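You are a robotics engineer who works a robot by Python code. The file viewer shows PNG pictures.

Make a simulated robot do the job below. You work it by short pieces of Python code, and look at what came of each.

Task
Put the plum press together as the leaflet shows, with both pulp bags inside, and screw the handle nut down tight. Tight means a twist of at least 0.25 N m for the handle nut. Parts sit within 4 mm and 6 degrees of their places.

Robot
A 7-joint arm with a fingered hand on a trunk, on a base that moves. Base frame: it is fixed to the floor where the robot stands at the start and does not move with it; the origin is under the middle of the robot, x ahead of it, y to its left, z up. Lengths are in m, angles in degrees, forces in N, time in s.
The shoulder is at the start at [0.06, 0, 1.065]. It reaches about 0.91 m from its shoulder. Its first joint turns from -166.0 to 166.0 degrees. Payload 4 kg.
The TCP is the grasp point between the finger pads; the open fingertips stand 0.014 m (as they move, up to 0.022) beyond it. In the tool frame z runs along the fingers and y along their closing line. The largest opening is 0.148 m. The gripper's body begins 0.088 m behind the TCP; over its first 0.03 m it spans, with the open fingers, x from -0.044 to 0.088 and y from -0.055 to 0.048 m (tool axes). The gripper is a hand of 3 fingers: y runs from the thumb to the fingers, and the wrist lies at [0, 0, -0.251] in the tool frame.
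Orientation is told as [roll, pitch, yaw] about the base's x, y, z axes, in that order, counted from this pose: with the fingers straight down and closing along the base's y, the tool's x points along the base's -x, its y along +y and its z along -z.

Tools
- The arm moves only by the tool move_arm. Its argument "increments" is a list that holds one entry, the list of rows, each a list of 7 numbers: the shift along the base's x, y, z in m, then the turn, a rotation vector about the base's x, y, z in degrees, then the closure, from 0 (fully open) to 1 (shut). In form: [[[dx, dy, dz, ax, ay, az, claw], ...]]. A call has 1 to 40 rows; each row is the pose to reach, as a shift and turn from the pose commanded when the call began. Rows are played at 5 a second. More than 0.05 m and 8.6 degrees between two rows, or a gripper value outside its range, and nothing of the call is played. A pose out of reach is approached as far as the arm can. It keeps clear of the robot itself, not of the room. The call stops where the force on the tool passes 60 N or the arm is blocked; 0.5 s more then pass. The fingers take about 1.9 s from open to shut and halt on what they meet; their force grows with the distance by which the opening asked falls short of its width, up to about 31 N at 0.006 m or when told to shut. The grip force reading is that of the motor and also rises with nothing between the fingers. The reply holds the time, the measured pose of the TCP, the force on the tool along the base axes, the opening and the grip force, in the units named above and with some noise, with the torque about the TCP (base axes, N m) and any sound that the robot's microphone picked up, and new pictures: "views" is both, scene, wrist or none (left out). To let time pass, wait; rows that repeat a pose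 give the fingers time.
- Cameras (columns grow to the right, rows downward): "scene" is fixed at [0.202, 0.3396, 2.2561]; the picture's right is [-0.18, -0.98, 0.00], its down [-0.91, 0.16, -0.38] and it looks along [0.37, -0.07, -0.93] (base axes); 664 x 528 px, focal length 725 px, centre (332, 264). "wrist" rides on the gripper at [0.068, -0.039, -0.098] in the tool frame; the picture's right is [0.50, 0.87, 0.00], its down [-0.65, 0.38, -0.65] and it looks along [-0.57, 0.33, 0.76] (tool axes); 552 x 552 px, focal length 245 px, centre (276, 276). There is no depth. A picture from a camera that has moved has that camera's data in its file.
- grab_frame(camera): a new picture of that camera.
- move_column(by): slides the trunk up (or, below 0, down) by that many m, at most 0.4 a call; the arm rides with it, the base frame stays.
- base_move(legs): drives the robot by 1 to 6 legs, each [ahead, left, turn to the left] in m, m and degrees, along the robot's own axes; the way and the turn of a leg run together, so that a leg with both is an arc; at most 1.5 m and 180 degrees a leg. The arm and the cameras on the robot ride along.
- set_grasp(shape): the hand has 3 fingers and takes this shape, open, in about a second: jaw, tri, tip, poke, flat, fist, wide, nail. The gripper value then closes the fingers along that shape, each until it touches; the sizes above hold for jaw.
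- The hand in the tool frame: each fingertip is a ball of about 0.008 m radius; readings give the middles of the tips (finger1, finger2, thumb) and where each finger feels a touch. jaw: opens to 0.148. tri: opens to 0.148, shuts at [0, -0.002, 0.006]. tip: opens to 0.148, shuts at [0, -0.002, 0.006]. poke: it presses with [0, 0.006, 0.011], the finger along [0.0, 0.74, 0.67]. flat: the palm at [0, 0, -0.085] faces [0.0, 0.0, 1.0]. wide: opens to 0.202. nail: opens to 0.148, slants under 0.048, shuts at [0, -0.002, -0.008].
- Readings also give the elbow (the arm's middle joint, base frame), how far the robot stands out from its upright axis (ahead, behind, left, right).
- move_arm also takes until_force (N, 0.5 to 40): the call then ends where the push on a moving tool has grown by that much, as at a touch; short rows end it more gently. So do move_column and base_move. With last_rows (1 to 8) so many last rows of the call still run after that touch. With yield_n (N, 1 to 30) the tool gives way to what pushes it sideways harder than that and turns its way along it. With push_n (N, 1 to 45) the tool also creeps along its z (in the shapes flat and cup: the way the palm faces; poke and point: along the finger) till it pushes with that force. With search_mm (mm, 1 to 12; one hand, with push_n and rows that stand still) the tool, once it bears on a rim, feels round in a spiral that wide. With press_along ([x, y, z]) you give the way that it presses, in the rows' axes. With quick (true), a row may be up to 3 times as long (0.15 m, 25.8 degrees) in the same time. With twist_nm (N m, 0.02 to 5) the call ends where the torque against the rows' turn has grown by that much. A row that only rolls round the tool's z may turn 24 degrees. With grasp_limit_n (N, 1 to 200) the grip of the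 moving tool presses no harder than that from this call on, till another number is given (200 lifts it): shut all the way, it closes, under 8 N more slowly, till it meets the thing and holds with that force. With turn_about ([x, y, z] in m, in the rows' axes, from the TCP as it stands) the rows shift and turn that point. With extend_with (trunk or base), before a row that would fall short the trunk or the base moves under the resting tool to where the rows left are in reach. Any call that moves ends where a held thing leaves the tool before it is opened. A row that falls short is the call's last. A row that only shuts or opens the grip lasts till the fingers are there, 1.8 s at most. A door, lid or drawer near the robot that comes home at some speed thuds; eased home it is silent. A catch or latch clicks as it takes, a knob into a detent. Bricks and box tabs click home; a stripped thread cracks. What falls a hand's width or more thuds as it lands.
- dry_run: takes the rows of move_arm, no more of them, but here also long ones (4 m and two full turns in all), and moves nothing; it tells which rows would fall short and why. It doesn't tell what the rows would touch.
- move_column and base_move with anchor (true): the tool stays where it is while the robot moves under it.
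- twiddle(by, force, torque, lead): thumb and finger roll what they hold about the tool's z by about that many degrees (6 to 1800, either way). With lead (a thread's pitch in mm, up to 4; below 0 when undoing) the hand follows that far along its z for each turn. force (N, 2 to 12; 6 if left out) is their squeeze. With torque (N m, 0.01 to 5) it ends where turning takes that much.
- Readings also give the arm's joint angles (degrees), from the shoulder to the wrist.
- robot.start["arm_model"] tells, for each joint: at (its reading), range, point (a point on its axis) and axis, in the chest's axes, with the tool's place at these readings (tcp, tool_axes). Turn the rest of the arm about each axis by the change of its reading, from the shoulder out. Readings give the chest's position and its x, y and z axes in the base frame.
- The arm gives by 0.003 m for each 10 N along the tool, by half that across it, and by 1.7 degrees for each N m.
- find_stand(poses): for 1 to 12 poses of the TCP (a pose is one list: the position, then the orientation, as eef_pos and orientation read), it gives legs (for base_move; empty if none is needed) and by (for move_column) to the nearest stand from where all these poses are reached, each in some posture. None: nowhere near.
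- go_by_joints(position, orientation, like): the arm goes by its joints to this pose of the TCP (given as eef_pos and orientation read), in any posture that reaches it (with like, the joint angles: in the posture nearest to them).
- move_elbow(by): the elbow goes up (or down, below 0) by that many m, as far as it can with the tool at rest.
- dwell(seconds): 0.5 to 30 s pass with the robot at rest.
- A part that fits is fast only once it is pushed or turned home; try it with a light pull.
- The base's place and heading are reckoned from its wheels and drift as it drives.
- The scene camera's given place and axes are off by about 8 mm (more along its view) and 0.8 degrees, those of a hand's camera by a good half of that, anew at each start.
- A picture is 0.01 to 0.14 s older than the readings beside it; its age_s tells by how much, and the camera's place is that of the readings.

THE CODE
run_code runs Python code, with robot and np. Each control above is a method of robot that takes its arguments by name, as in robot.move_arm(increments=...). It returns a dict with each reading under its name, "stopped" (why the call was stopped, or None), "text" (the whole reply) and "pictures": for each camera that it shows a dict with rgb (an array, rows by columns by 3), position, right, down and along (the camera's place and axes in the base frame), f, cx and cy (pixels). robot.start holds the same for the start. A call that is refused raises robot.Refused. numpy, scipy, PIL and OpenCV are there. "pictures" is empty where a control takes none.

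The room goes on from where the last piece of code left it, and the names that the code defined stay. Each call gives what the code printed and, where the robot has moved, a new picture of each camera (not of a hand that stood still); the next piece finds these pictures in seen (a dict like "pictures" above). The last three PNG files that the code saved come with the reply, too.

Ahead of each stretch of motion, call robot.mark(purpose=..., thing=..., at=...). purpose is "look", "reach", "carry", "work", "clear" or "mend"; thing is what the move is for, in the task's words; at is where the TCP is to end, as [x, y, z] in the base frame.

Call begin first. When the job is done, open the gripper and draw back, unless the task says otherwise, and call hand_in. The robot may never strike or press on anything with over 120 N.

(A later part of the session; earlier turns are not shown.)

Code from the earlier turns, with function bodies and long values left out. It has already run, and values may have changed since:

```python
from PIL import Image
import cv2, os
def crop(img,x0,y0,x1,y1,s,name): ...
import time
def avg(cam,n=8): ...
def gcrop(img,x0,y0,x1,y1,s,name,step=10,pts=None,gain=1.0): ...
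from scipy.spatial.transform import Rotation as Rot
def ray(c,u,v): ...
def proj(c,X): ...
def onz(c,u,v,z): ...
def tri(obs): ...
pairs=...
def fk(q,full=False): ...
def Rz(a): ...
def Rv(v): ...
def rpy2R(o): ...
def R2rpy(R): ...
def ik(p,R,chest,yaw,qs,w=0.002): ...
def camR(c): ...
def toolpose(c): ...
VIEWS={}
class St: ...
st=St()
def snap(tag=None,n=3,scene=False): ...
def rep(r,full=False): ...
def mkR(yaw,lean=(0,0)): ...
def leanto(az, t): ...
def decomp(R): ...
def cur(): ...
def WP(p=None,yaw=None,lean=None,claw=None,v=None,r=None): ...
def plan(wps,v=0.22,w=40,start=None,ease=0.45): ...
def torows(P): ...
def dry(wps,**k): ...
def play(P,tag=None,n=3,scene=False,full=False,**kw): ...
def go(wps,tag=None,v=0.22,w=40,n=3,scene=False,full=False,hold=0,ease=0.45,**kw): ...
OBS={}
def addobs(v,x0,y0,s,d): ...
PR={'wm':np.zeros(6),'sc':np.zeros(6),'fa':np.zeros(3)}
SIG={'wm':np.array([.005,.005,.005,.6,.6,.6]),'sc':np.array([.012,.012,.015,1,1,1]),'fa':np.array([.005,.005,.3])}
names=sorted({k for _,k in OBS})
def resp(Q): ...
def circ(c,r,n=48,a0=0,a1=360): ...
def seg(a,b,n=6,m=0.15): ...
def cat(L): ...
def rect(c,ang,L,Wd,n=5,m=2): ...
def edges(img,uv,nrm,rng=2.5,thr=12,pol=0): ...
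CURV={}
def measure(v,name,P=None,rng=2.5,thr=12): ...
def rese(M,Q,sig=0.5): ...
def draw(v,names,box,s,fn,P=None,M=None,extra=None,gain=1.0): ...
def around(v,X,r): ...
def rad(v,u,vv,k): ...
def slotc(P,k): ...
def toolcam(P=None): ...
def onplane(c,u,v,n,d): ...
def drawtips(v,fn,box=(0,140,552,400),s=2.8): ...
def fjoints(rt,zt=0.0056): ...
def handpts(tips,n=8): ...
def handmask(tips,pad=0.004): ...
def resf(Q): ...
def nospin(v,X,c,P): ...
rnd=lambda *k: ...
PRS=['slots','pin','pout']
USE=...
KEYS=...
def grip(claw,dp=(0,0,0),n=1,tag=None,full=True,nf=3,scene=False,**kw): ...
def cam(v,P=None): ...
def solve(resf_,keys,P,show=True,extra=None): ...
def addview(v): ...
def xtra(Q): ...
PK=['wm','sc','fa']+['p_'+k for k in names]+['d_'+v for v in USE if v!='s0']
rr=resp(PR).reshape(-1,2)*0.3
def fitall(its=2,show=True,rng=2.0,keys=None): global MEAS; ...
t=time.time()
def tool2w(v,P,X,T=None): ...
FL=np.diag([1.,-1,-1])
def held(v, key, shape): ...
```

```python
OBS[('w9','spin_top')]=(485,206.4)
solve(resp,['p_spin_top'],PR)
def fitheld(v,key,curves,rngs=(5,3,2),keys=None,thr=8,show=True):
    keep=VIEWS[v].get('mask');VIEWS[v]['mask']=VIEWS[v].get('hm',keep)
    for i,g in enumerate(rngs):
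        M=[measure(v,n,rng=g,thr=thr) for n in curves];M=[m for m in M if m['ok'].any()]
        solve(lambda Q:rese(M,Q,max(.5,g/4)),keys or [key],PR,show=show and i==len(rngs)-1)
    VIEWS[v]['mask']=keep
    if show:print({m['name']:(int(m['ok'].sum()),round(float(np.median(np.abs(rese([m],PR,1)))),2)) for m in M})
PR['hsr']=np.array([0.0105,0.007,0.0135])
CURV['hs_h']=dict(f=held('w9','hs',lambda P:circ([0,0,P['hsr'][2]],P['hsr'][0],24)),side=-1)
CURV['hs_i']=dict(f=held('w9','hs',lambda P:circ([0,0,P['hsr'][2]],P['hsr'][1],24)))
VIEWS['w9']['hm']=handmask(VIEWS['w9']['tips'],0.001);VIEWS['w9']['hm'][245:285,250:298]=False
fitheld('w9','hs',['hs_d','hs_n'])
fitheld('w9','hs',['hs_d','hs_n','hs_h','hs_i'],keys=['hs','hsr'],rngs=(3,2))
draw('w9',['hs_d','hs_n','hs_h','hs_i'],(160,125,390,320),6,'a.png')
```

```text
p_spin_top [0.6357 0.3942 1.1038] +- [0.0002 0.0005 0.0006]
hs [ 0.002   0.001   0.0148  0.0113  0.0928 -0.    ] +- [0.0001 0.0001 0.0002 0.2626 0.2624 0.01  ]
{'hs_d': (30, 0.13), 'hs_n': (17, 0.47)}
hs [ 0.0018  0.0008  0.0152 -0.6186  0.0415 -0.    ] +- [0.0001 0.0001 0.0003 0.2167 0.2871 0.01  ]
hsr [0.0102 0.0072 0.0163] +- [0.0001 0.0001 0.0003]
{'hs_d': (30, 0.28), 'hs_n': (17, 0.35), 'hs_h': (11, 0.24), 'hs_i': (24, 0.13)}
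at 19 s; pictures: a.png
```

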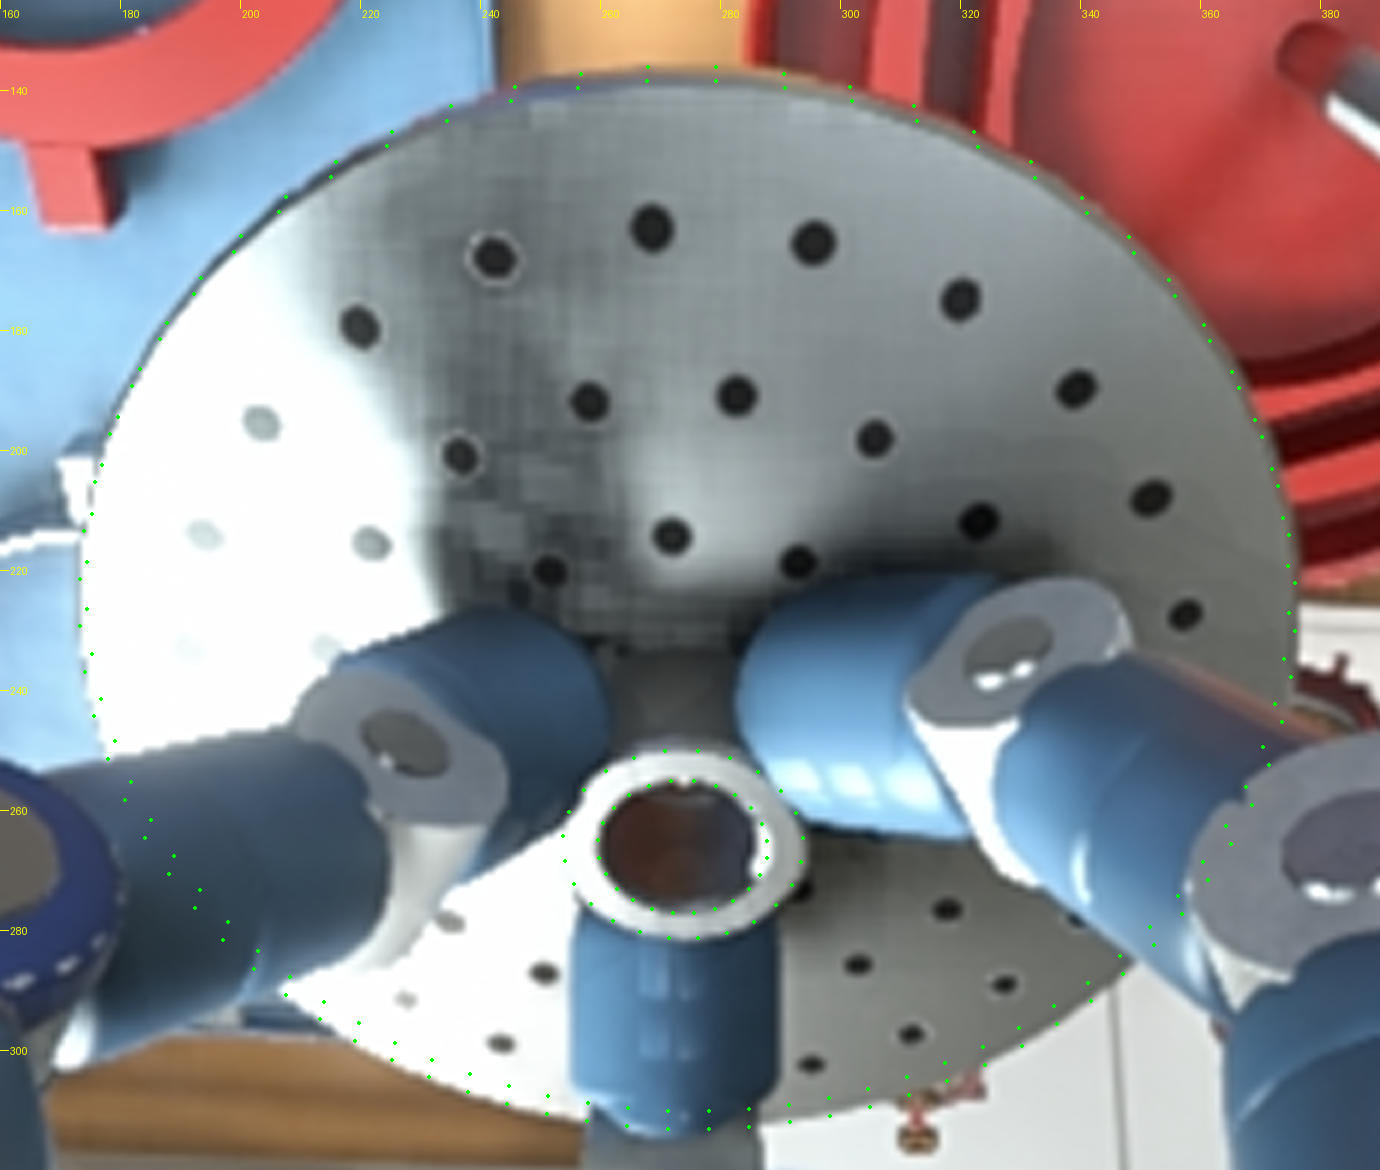

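```python
def readings():
    r=st.last;return (np.array(r['eef_pos'])+fk(np.array(r['joint angles']))[0]@np.array(r['chest axes'])+np.r_[0.2025,0.0057,r['chest position'][2]])/2
def fuse(tp=None,tR=None,wt=0.6):
    w=st.w;w['cam_p']=w['tp'].copy();m=(w['tp']+2*readings())/3
    if tp is not None and np.linalg.norm(tp-m)<0.004: m=wt*tp+(1-wt)*m
    w['tp']=m;st.p=m.copy()
    if tR is not None:
        e=Rot.from_matrix(tR@w['tR'].T).as_rotvec()
        if np.degrees(np.linalg.norm(e))<0.6: w['tR']=Rot.from_rotvec(e*0.4).as_matrix()@w['tR'];st.R=w['tR'].copy()
    w['hm']=handmask(w['tips'],0.002);w['mask']=w['hm'].copy()
def play(P,tag=None,n=3,scene=False,full=False,**kw):
    for i in range(0,len(P),40):
        C=P[i:i+40];r=robot.move_arm(increments=[torows(C)],**kw);st.claw=float(C[-1,6]);rep(r,full)
        last=i+40>=len(P) or r['stopped']
        snap(tag if last else None,n if last else 1,bool(scene and last))
        if r['stopped'] or 'push_n' in kw or 'yield_n' in kw: fuse()
        else: fuse(C[-1,:3],mkR(C[-1,3],C[-1,4:6]))
        if r['stopped']:break
    c=cur();print('at',c,'err mm',np.round((c[:3]-P[-1,:3])*1000,1),'deg',np.round(c[3:6]-P[-1,3:6],2))
    return r
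def grip(claw,dp=(0,0,0),n=1,tag=None,nf=3,scene=False,**kw):
    rows=[[*map(float,dp),0,0,0,float(st.claw)]] if np.any(dp) else []
    rows+=[[*map(float,dp),0,0,0,float(claw)]]*n;tp=st.p+dp;tR=st.R.copy()
    r=robot.move_arm(increments=[rows],**kw);st.claw=claw;rep(r);print('tips',r['fingertips']);snap(tag,nf,scene);fuse(tp,tR,0.8);print('at',cur());return r
def maskpts(v,X,pad=3):
    m=VIEWS[v]['mask'].astype(np.uint8);u=proj(cam(v),X);h=cv2.convexHull(u.round().astype(np.int32))
    cv2.fillConvexPoly(m,h,1);cv2.polylines(m,[h],True,1,2*pad);VIEWS[v]['mask']=m>0
def localize(v,curves,rngs=(3.5,2,1.5),apply=True,sp=.002,sr=.08,thr=10):
    PR['d_'+v]=np.zeros(6);SIG['d_'+v]=np.array([sp]*3+[sr]*3)
    for i,g in enumerate(rngs):
        M=[measure(v,n,rng=g,thr=thr) for n in curves];M=[m for m in M if m['ok'].any()]
        if not M: print('no edges');return
        solve(lambda Q:rese(M,Q,max(.6,g/3)),['d_'+v],PR,show=i==len(rngs)-1)
    print({m['name']:(int(m['ok'].sum()),round(float(np.median(np.abs(rese([m],PR,1)))),2)) for m in M})
    if apply and VIEWS[v] is st.w:
        st.p=st.w['tp']+PR['d_'+v][:3];st.R=Rv(PR['d_'+v][3:])@st.w['tR']
st.p=VIEWS['w9']['tp']+PR['d_w9'][:3];st.R=Rv(PR['d_w9'][3:])@VIEWS['w9']['tR']
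SP=np.array([0.6358,0.3946,1.103])
R=mkR(-20);off=R@PR['hs'][:3];tgt=SP-off+[0,0,0.003+0.008]
go([WP(tgt,-20,(0,0))],'w10',v=0.15,n=5)
maskpts('w10',held('w10','hs',lambda P:circ([0,0,0],0.057))(PR)[0])
localize('w10',PRS);print('hole - spindle mm',(st.p+st.R@PR['hs'][:3]-SP)*1000)
draw('w10',PRS,(0,0,552,552),2.6,'a.png')
```

```text
{'clock': 20.8, 'stopped': None, 'wrist_force': [0.5, -0.4, -1.3], 'torque': [0.01, 0.0, 0.01], 'opening': 0.0159, 'grip_force': 14.7, 'joint angles': [-40.7, 31.5, -3.6, 69.0, 1.6, 79.3, -25.8]}
  | touch: [[0.0115, 0.0043, 0.006], [-0.0099, 0.0059, 0.005], [0.0007, -0.0089, 0.0065]]
  | joints allow a turn about the tool's z of: [220.0, -160.0]
at [  0.6369   0.3931   1.1294 -19.9944   0.0428  -0.1982   1.    ] err mm [-0.3 -0.2  0.2] deg [ 0.01  0.04 -0.2 ]
d_w10 [ 0.0001 -0.0002  0.0003 -0.0024 -0.0002  0.021 ] +- [0.0003 0.0003 0.0005 0.0785 0.0791 0.0666]
{'slots': (64, 0.19), 'pin': (20, 0.18), 'pout': (24, 0.14)}
hole - spindle mm [-0.1502 -0.3949 11.4984]
at 21 s; pictures: scene, wrist, a.png
```

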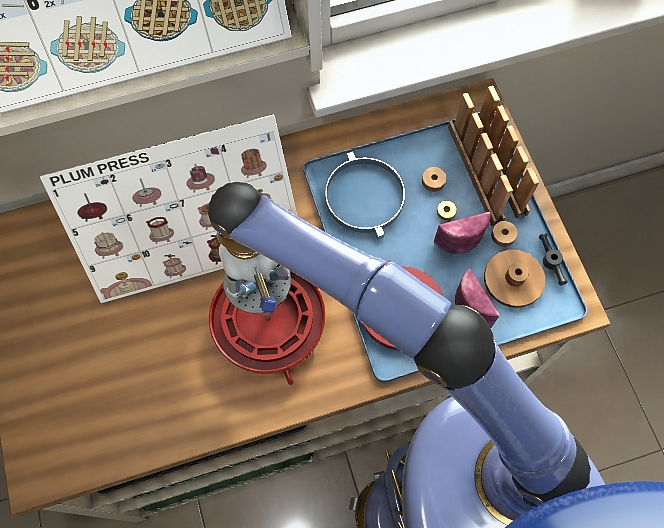

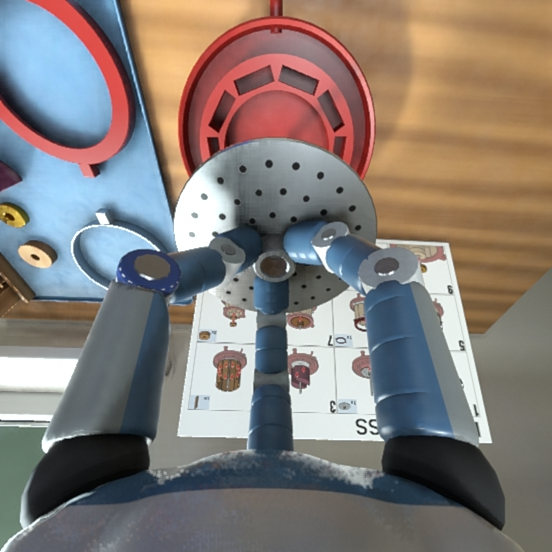

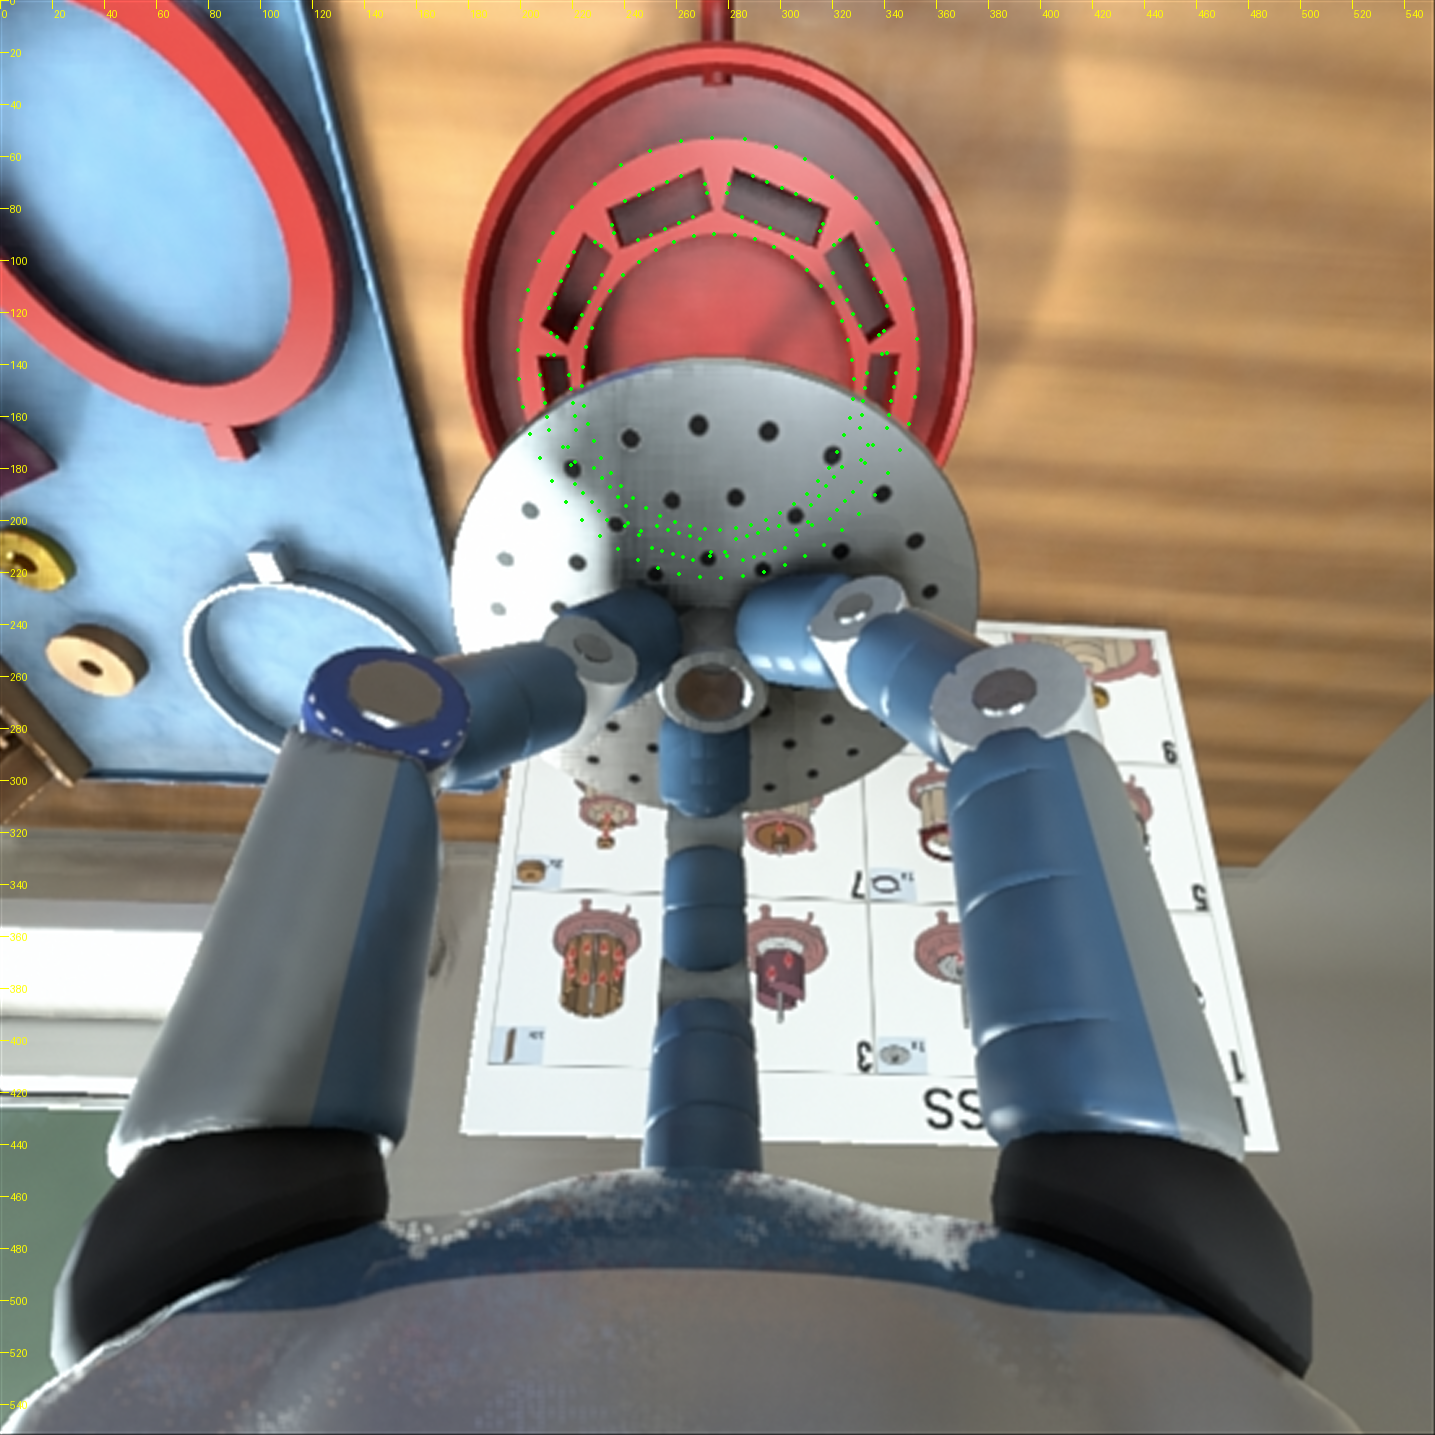

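```python
xy=(SP-off)[:2]+[0.0001,0.0002]
r=go([WP([*xy,1.112],-20,(0,0),v=0.012,r=0),WP([*xy,1.075],v=0.025)],'w11',until_force=4,ease=0.2)
gcrop(st.w['rgb'],100,0,500,480,3,'a.png',step=50)
```

```text
{'clock': 24.5, 'stopped': None, 'wrist_force': [0.2, 0.0, -1.2], 'torque': [0.01, -0.02, 0.04], 'opening': 0.0159, 'grip_force': 15.1, 'joint angles': [-40.2, 33.5, -3.0, 75.5, 1.9, 71.1, -26.1]}
  | touch: [[0.0119, 0.0048, 0.0064], [-0.0086, 0.007, 0.0061], [0.0012, -0.0088, 0.0053]]
  | joints allow a turn about the tool's z of: [230.0, -160.0]
at [  0.6372   0.3935   1.0749 -19.8792   0.0349   0.1101   1.    ] err mm [-0.1  0.1 -0.1] deg [0.12 0.03 0.11]
at 24 s; pictures: scene, wrist, a.png
```

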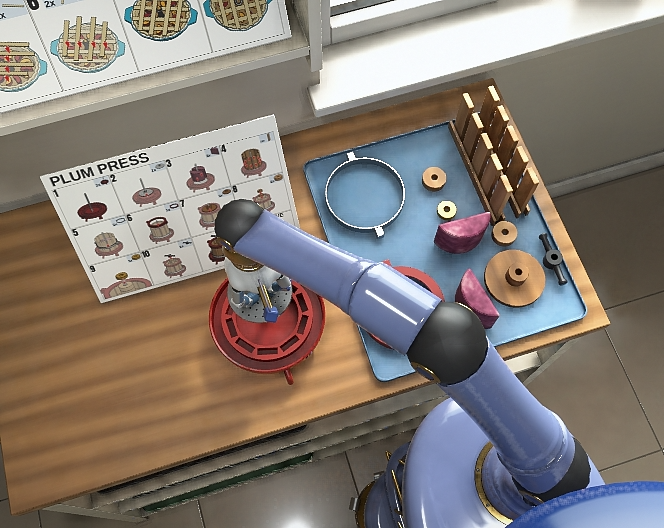

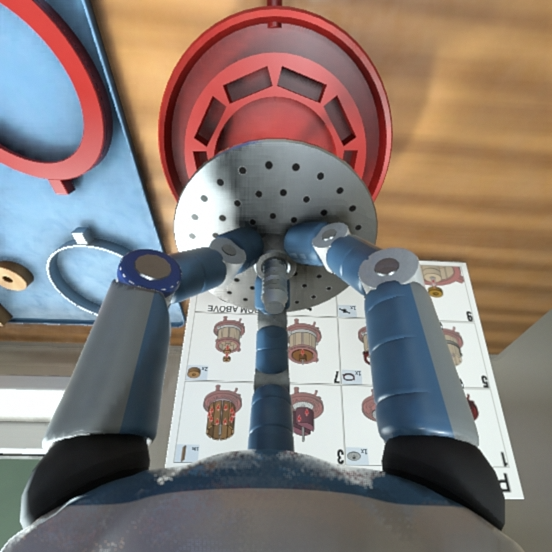

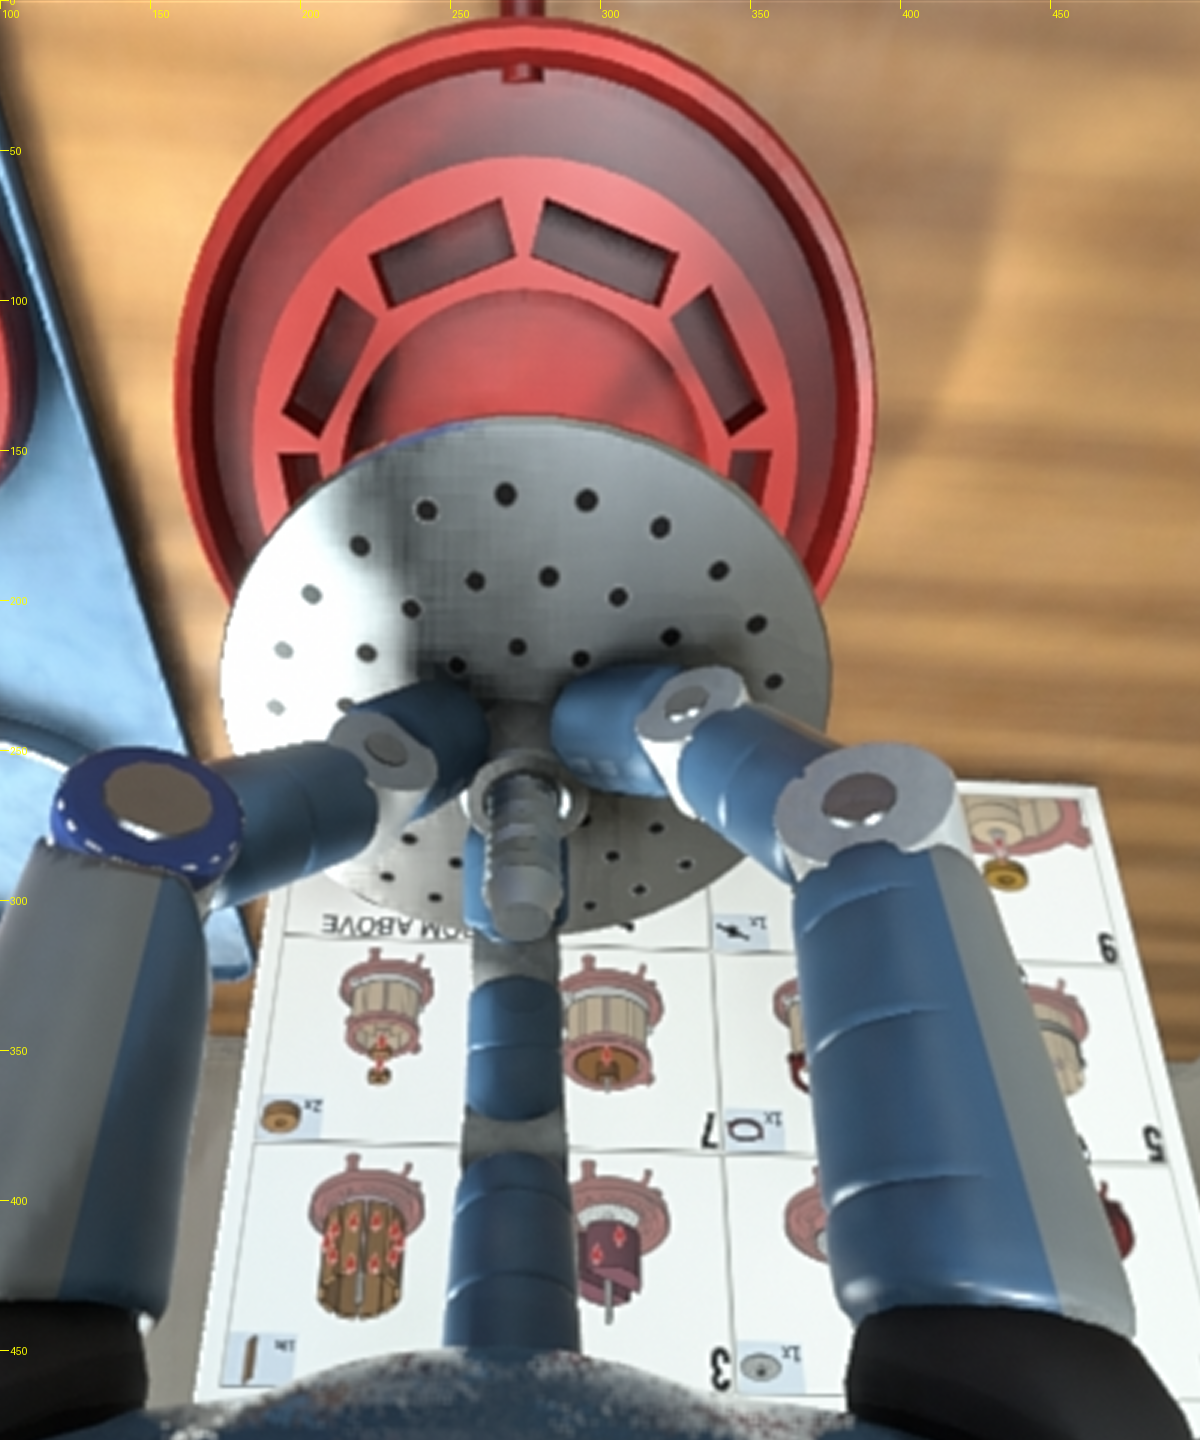

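```python
r=go([WP([*xy,1.03],-20,(0,0),v=0.025,r=0),WP([*xy,1.020],v=0.01)],'w12',until_force=4,ease=0.2,n=6)
gcrop(st.w['rgb'],100,200,552,552,3,'a.png',step=50)
```

```text
{'clock': 28.0, 'stopped': None, 'wrist_force': [0.0, -0.3, -0.8], 'torque': [0.0, -0.01, -0.02], 'opening': 0.016, 'grip_force': 14.8, 'joint angles': [-40.0, 36.4, -2.6, 80.5, 1.9, 63.1, -26.1]}
  | touch: [[0.0111, 0.0055, 0.0073], [-0.009, 0.0075, 0.0056], [0.0016, -0.0086, 0.004]]
  | joints allow a turn about the tool's z of: [230.0, -180.0]
at [  0.6372   0.3935   1.0202 -19.9711   0.0522   0.1394   1.    ] err mm [-0.1  0.1  0.2] deg [0.03 0.05 0.14]
at 28 s; pictures: scene, wrist, a.png
```

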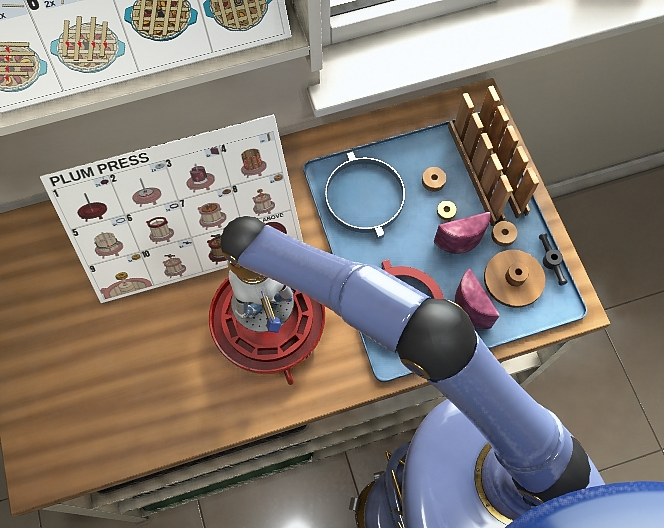

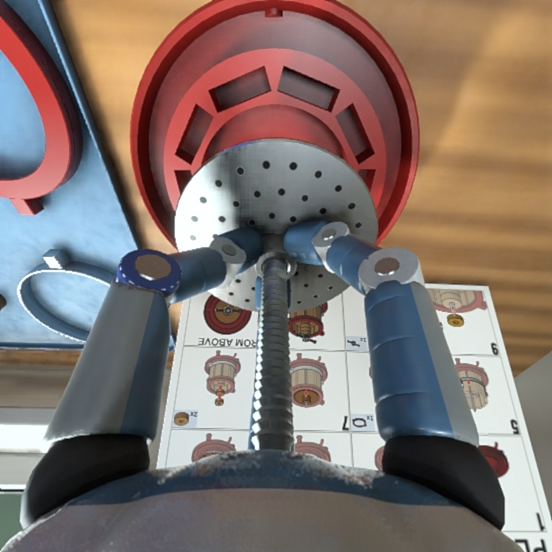

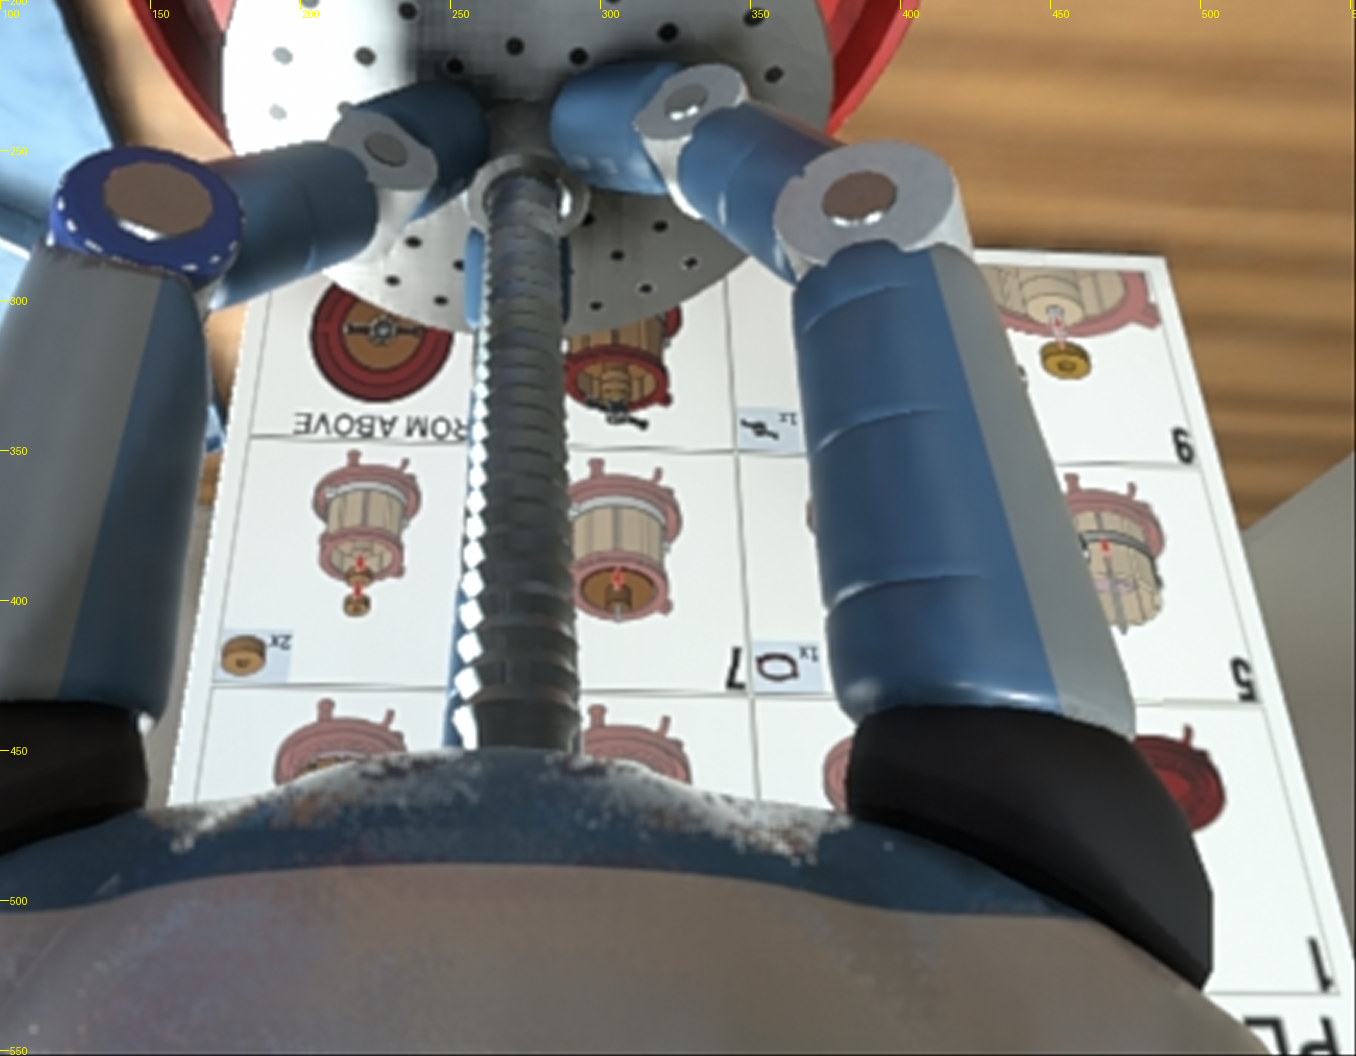

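```python
robot.mark(purpose='clear',thing='strainer plate',at=[0.637,0.393,1.125])
r=grip(0.7,tag='w13',nf=5,scene=True)
print(r['text'])
gcrop(st.w['rgb'],100,0,500,460,3,'a.png',step=50)
```

```text
{'clock': 29.3, 'stopped': None, 'wrist_force': [0.2, -0.4, 0.1], 'torque': [-0.02, -0.05, 0.01], 'opening': 0.0432, 'grip_force': 0.0, 'joint angles': [-40.0, 36.4, -2.6, 80.5, 1.9, 63.1, -26.1]}
  | mean force: [-0.44, -0.01, -0.48]
  | joints allow a turn about the tool's z of: [230.0, -180.0]
tips [[0.0259, 0.0153, 0.0056], [-0.0256, 0.0146, 0.0065], [0.0, -0.03, 0.0055]]
at [  0.6372   0.3936   1.0203 -19.9627   0.0764   0.1906   0.7   ]
clock: 29.3
eef_pos: [0.6367, 0.3943, 1.02]
orientation: [0.0, 0.1, -20.0]
wrist_force: [0.2, -0.4, 0.1]
mean force: [-0.44, -0.01, -0.48]
torque: [-0.02, -0.05, 0.01]
opening: 0.0432
grip_force: 0.0
shape: jaw
fingertips: [[0.0259, 0.0153, 0.0056], [-0.0256, 0.0146, 0.0065], [0.0, -0.03, 0.0055]]
joint angles: [-40.0, 36.4, -2.6, 80.5, 1.9, 63.1, -26.1]
elbow: [0.4224, 0.18, 1.3849]
joints allow a turn about the tool's z of: [230.0, -180.0]
trunk travel left (down, up): [-0.57, 0.02]
robot x, y, heading: [0.2049, 0.0058, 7.1]
stands out: [0.548, 0.341, 0.394, 0.277]
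chest position: [0.2024, 0.0058, 1.1355]
chest axes: [[0.9927, 0.1209, -0.0001], [-0.1209, 0.9927, -0.0002], [0.0001, 0.0002, 1.0]]
at 29 s; pictures: scene, wrist, a.png
```

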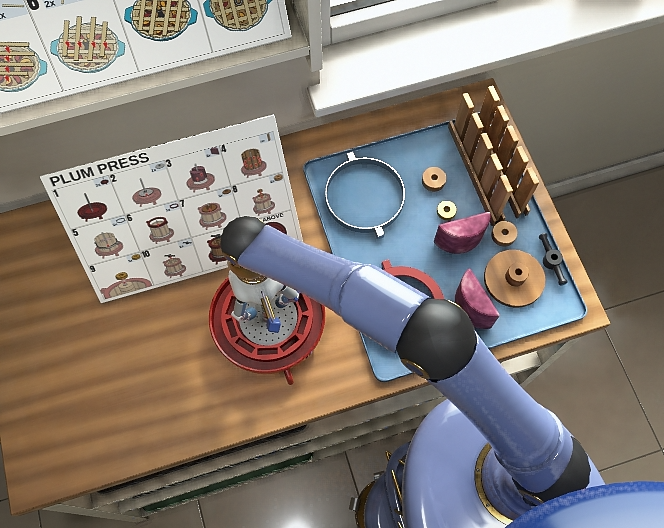

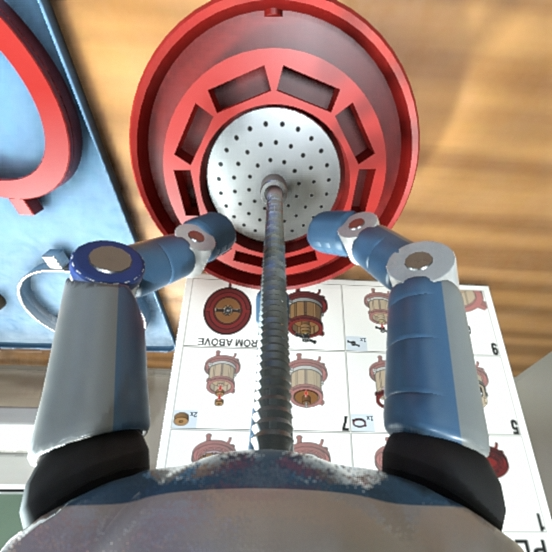

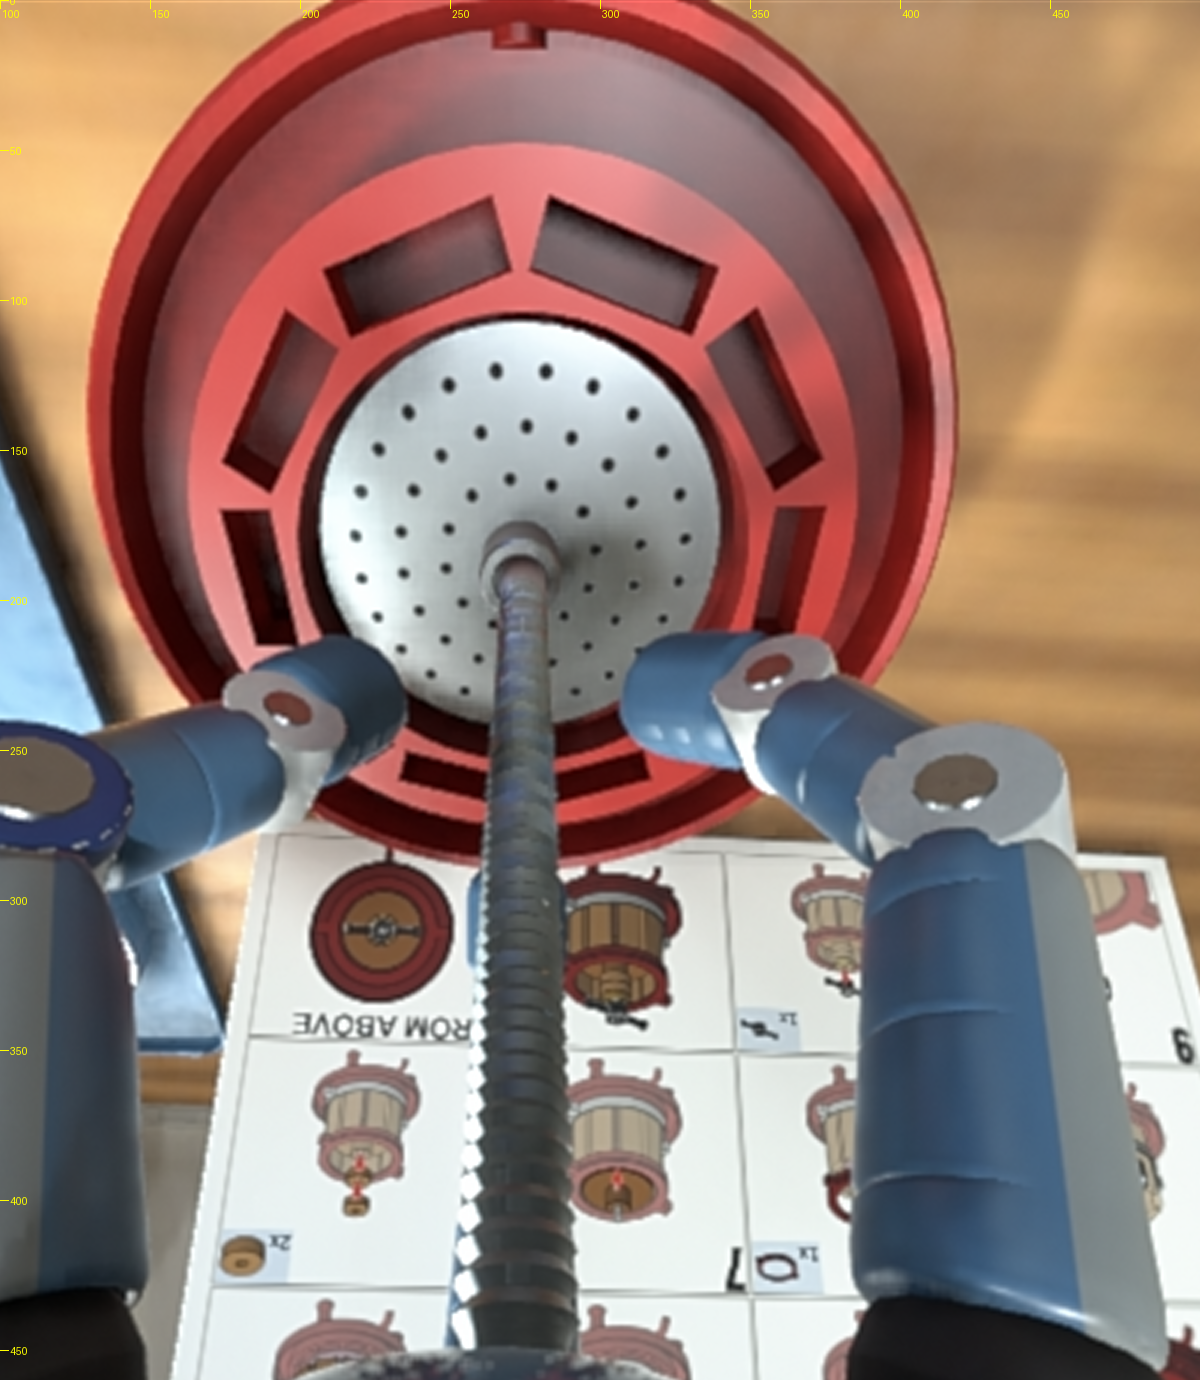

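```python
def sub(v,box,s,rot=True):
    a=VIEWS[v]['rgb'];x0,y0,x1,y1=box;M=np.float32([[1/s,0,x0],[0,1/s,y0]])
    o=cv2.warpAffine(np.float32(a),M,(int((x1-x0)*s),int((y1-y0)*s)),flags=cv2.INTER_LANCZOS4|cv2.WARP_INVERSE_MAP)
    o=np.clip(255*(np.clip(o,0,255)/255)**0.8,0,255).astype(np.uint8);return o[::-1,::-1] if rot else o
A=np.hstack([sub('w11',(275,375,335,450),9),sub('w11',(190,375,250,450),9),sub('w10',(275,335,335,410),9)])
B=np.hstack([sub('w13',(280,280,340,355),9),sub('w13',(197,275,257,350),9),sub('w12',(440,345,500,420),9)])
Image.fromarray(np.vstack([A,B])).save('a.png')
Image.fromarray(sub('w9',(420,225,552,395),8)).save('b.png')
```

```text
at 29 s; pictures: a.png, b.png
```

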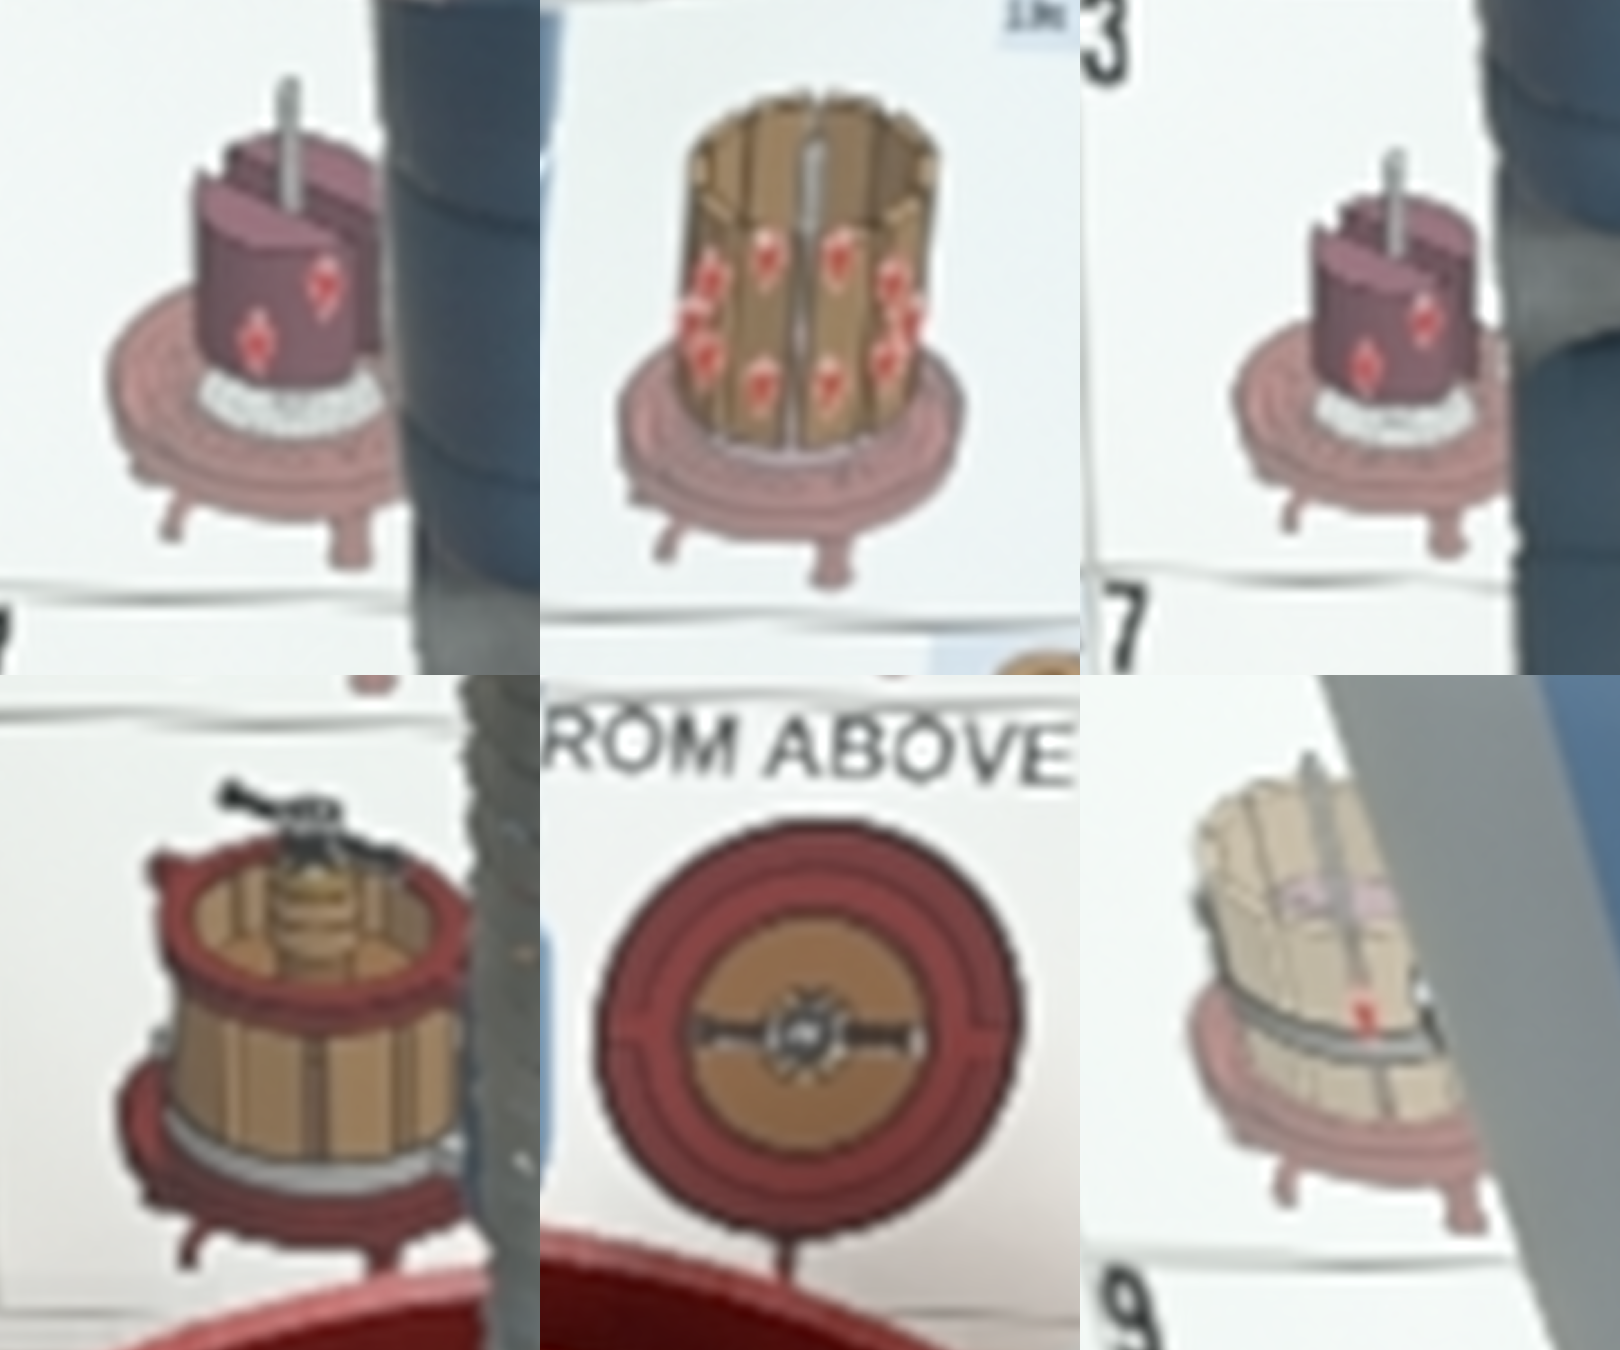

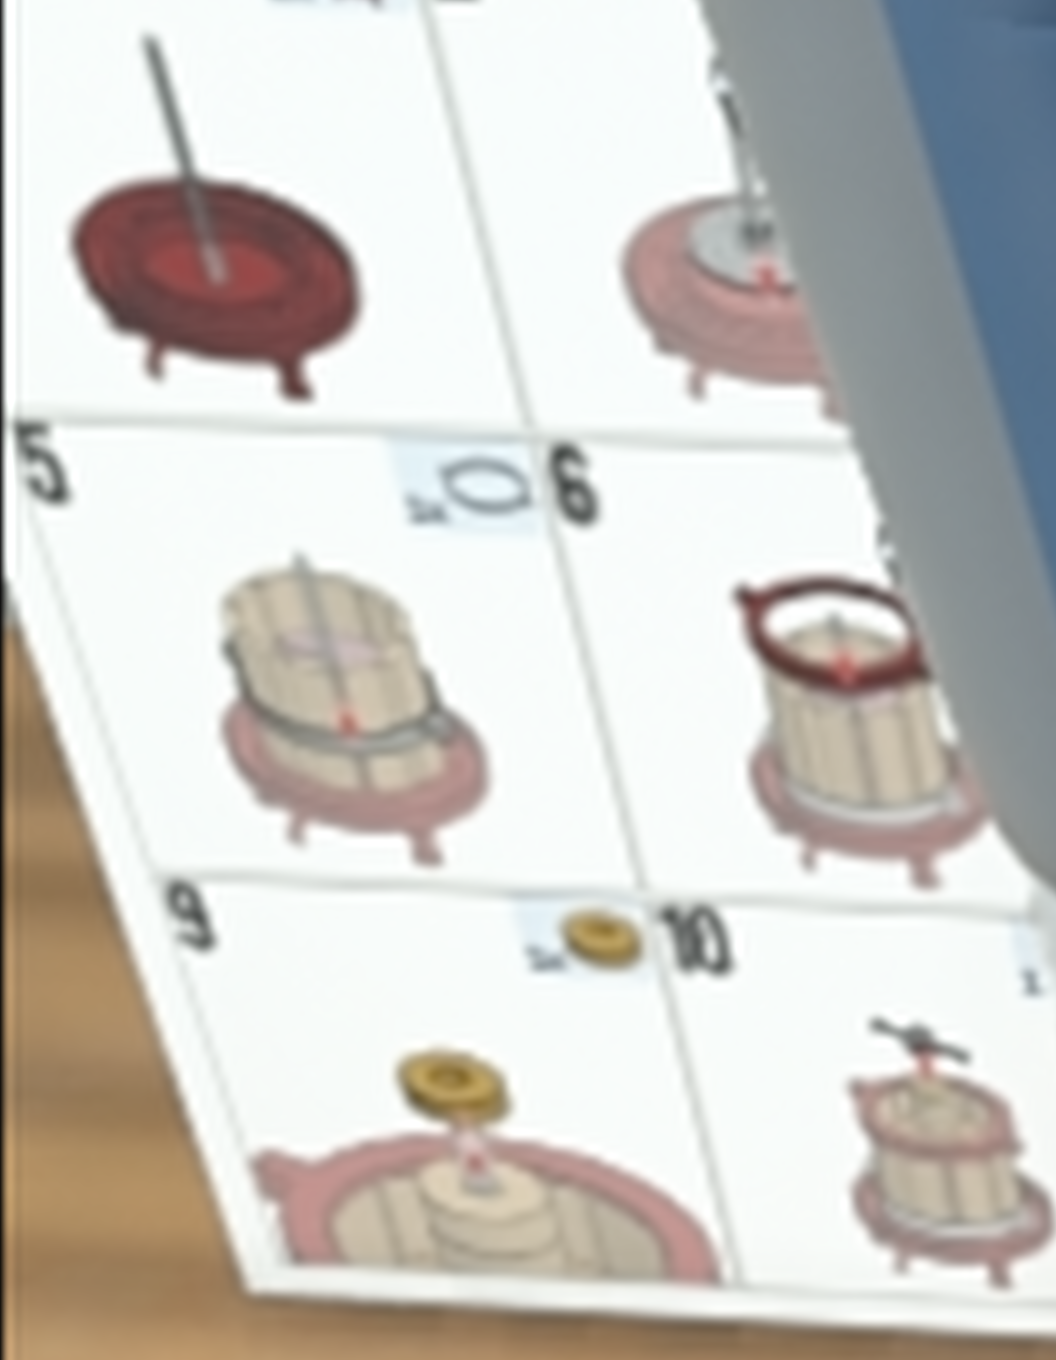

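```python
for k in('bagA_r','bagA_l','bagB_f','bagB_n'):
    ob=[(cam('s0'),*pairs[k][0]),(cam('w0'),*pairs[k][1])]
    ex={'bagA_r':(310,740),'bagA_l':(548,868),'bagB_f':(595,617),'bagB_n':(683,267)}[k]
    ob.append((cam('w2'),110+ex[0]/4.5,10+ex[1]/4.5));print(k,*tri(ob))
def bagtop(b,sh,dz=0):
    c=np.array([b[0],b[1],b[2]+dz]);R,h=sh[:2];a=np.degrees(np.arccos(h/R));L=np.sqrt(R*R-h*h)
    return circ(c,R,28,b[3]-a+5,b[3]+a-5),seg(c+Rz(b[3])@[h,L,0],c+Rz(b[3])@[h,-L,0],14,.08)
PR['bagsh']=np.array([0.056,0.013,0.865])
PR['bagA']=np.array([0.773,-0.015,0.945,187.5]);PR['bagB']=np.array([0.603,-0.025,0.945,106])
for b in('bagA','bagB'):
    CURV[b+'_arc']=dict(f=lambda P,b=b:bagtop(P[b],P['bagsh'])[0],side=-1)
    CURV[b+'_ch']=dict(f=lambda P,b=b:bagtop(P[b],P['bagsh'])[1],side=-1)
    CURV[b+'_barc']=dict(f=lambda P,b=b:bagtop(P[b],P['bagsh'],P['bagsh'][2]-P[b][2])[0],side=1)
    CURV[b+'_bch']=dict(f=lambda P,b=b:bagtop(P[b],P['bagsh'],P['bagsh'][2]-P[b][2])[1],side=1)
BG=lambda b:[b+s for s in('_arc','_ch','_barc','_bch')]
for it,g in enumerate((6,4,2.5,2)):
    M=[measure(v,n,rng=g,thr=15) for v in('s0','w0','w1','w2') for n in BG('bagA')+BG('bagB')]+[measure('w3',n,rng=g) for n in BG('bagA')];M=[m for m in M if m['ok'].any()]
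    solve(lambda Q:rese(M,Q,max(.5,g/3)),['bagA','bagB','bagsh'],PR,show=it==3)
draw('s0',BG('bagA')+BG('bagB'),(420,195,520,340),7,'a.png');draw('w2',BG('bagA')+BG('bagB'),(165,55,295,215),7,'b.png')
PR['seat']=np.array([0.636,0.395,0.911]);CURV['seat']=dict(f=lambda P:circ(P['seat'],0.055),pol=-1,vis=nospin)
localize('w13',PRS)
for g in(4,2):
    M=[measure('w13','seat',rng=g)];solve(lambda Q:rese(M,Q),['seat'],PR,show=g==2)
```

```text
bagA_r [ 0.7582 -0.0652  0.9476] [array([-0.1,  0.1]), array([0.1, 0. ]), array([-0.2, -0. ])]
bagA_l [0.7489 0.0392 0.946 ] [array([0. , 0.3]), array([-0.2, -0. ]), array([0. , 0.3])]
bagB_f [0.6515 0.0027 0.9471] [array([ 0.3, -0.3]), array([ 0.4, -0.2]), array([-0. ,  0.1])]
bagB_n [ 0.55   -0.0284  0.9481] [array([0.5, 0. ]), array([ 0.7, -0. ]), array([-0.5,  0.4])]
bagA [  0.7688  -0.0116   0.9468 185.4217] +- [0.0005 0.0002 0.0005 0.2908]
bagB [  0.605   -0.0271   0.9459 106.9174] +- [0.0003 0.0005 0.0008 0.3549]
bagsh [0.0557 0.0133 0.8672] +- [0.0004 0.0005 0.0005]
d_w13 [ 0.0001  0.0006 -0.0005 -0.0007  0.0147  0.015 ] +- [0.0001 0.0002 0.0001 0.0747 0.0726 0.0584]
{'slots': (99, 0.24), 'pin': (33, 0.15), 'pout': (34, 0.21)}
seat [0.6349 0.3943 0.9138] +- [0.0001 0.0001 0.0003]
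at 29 s; pictures: a.png, b.png
```

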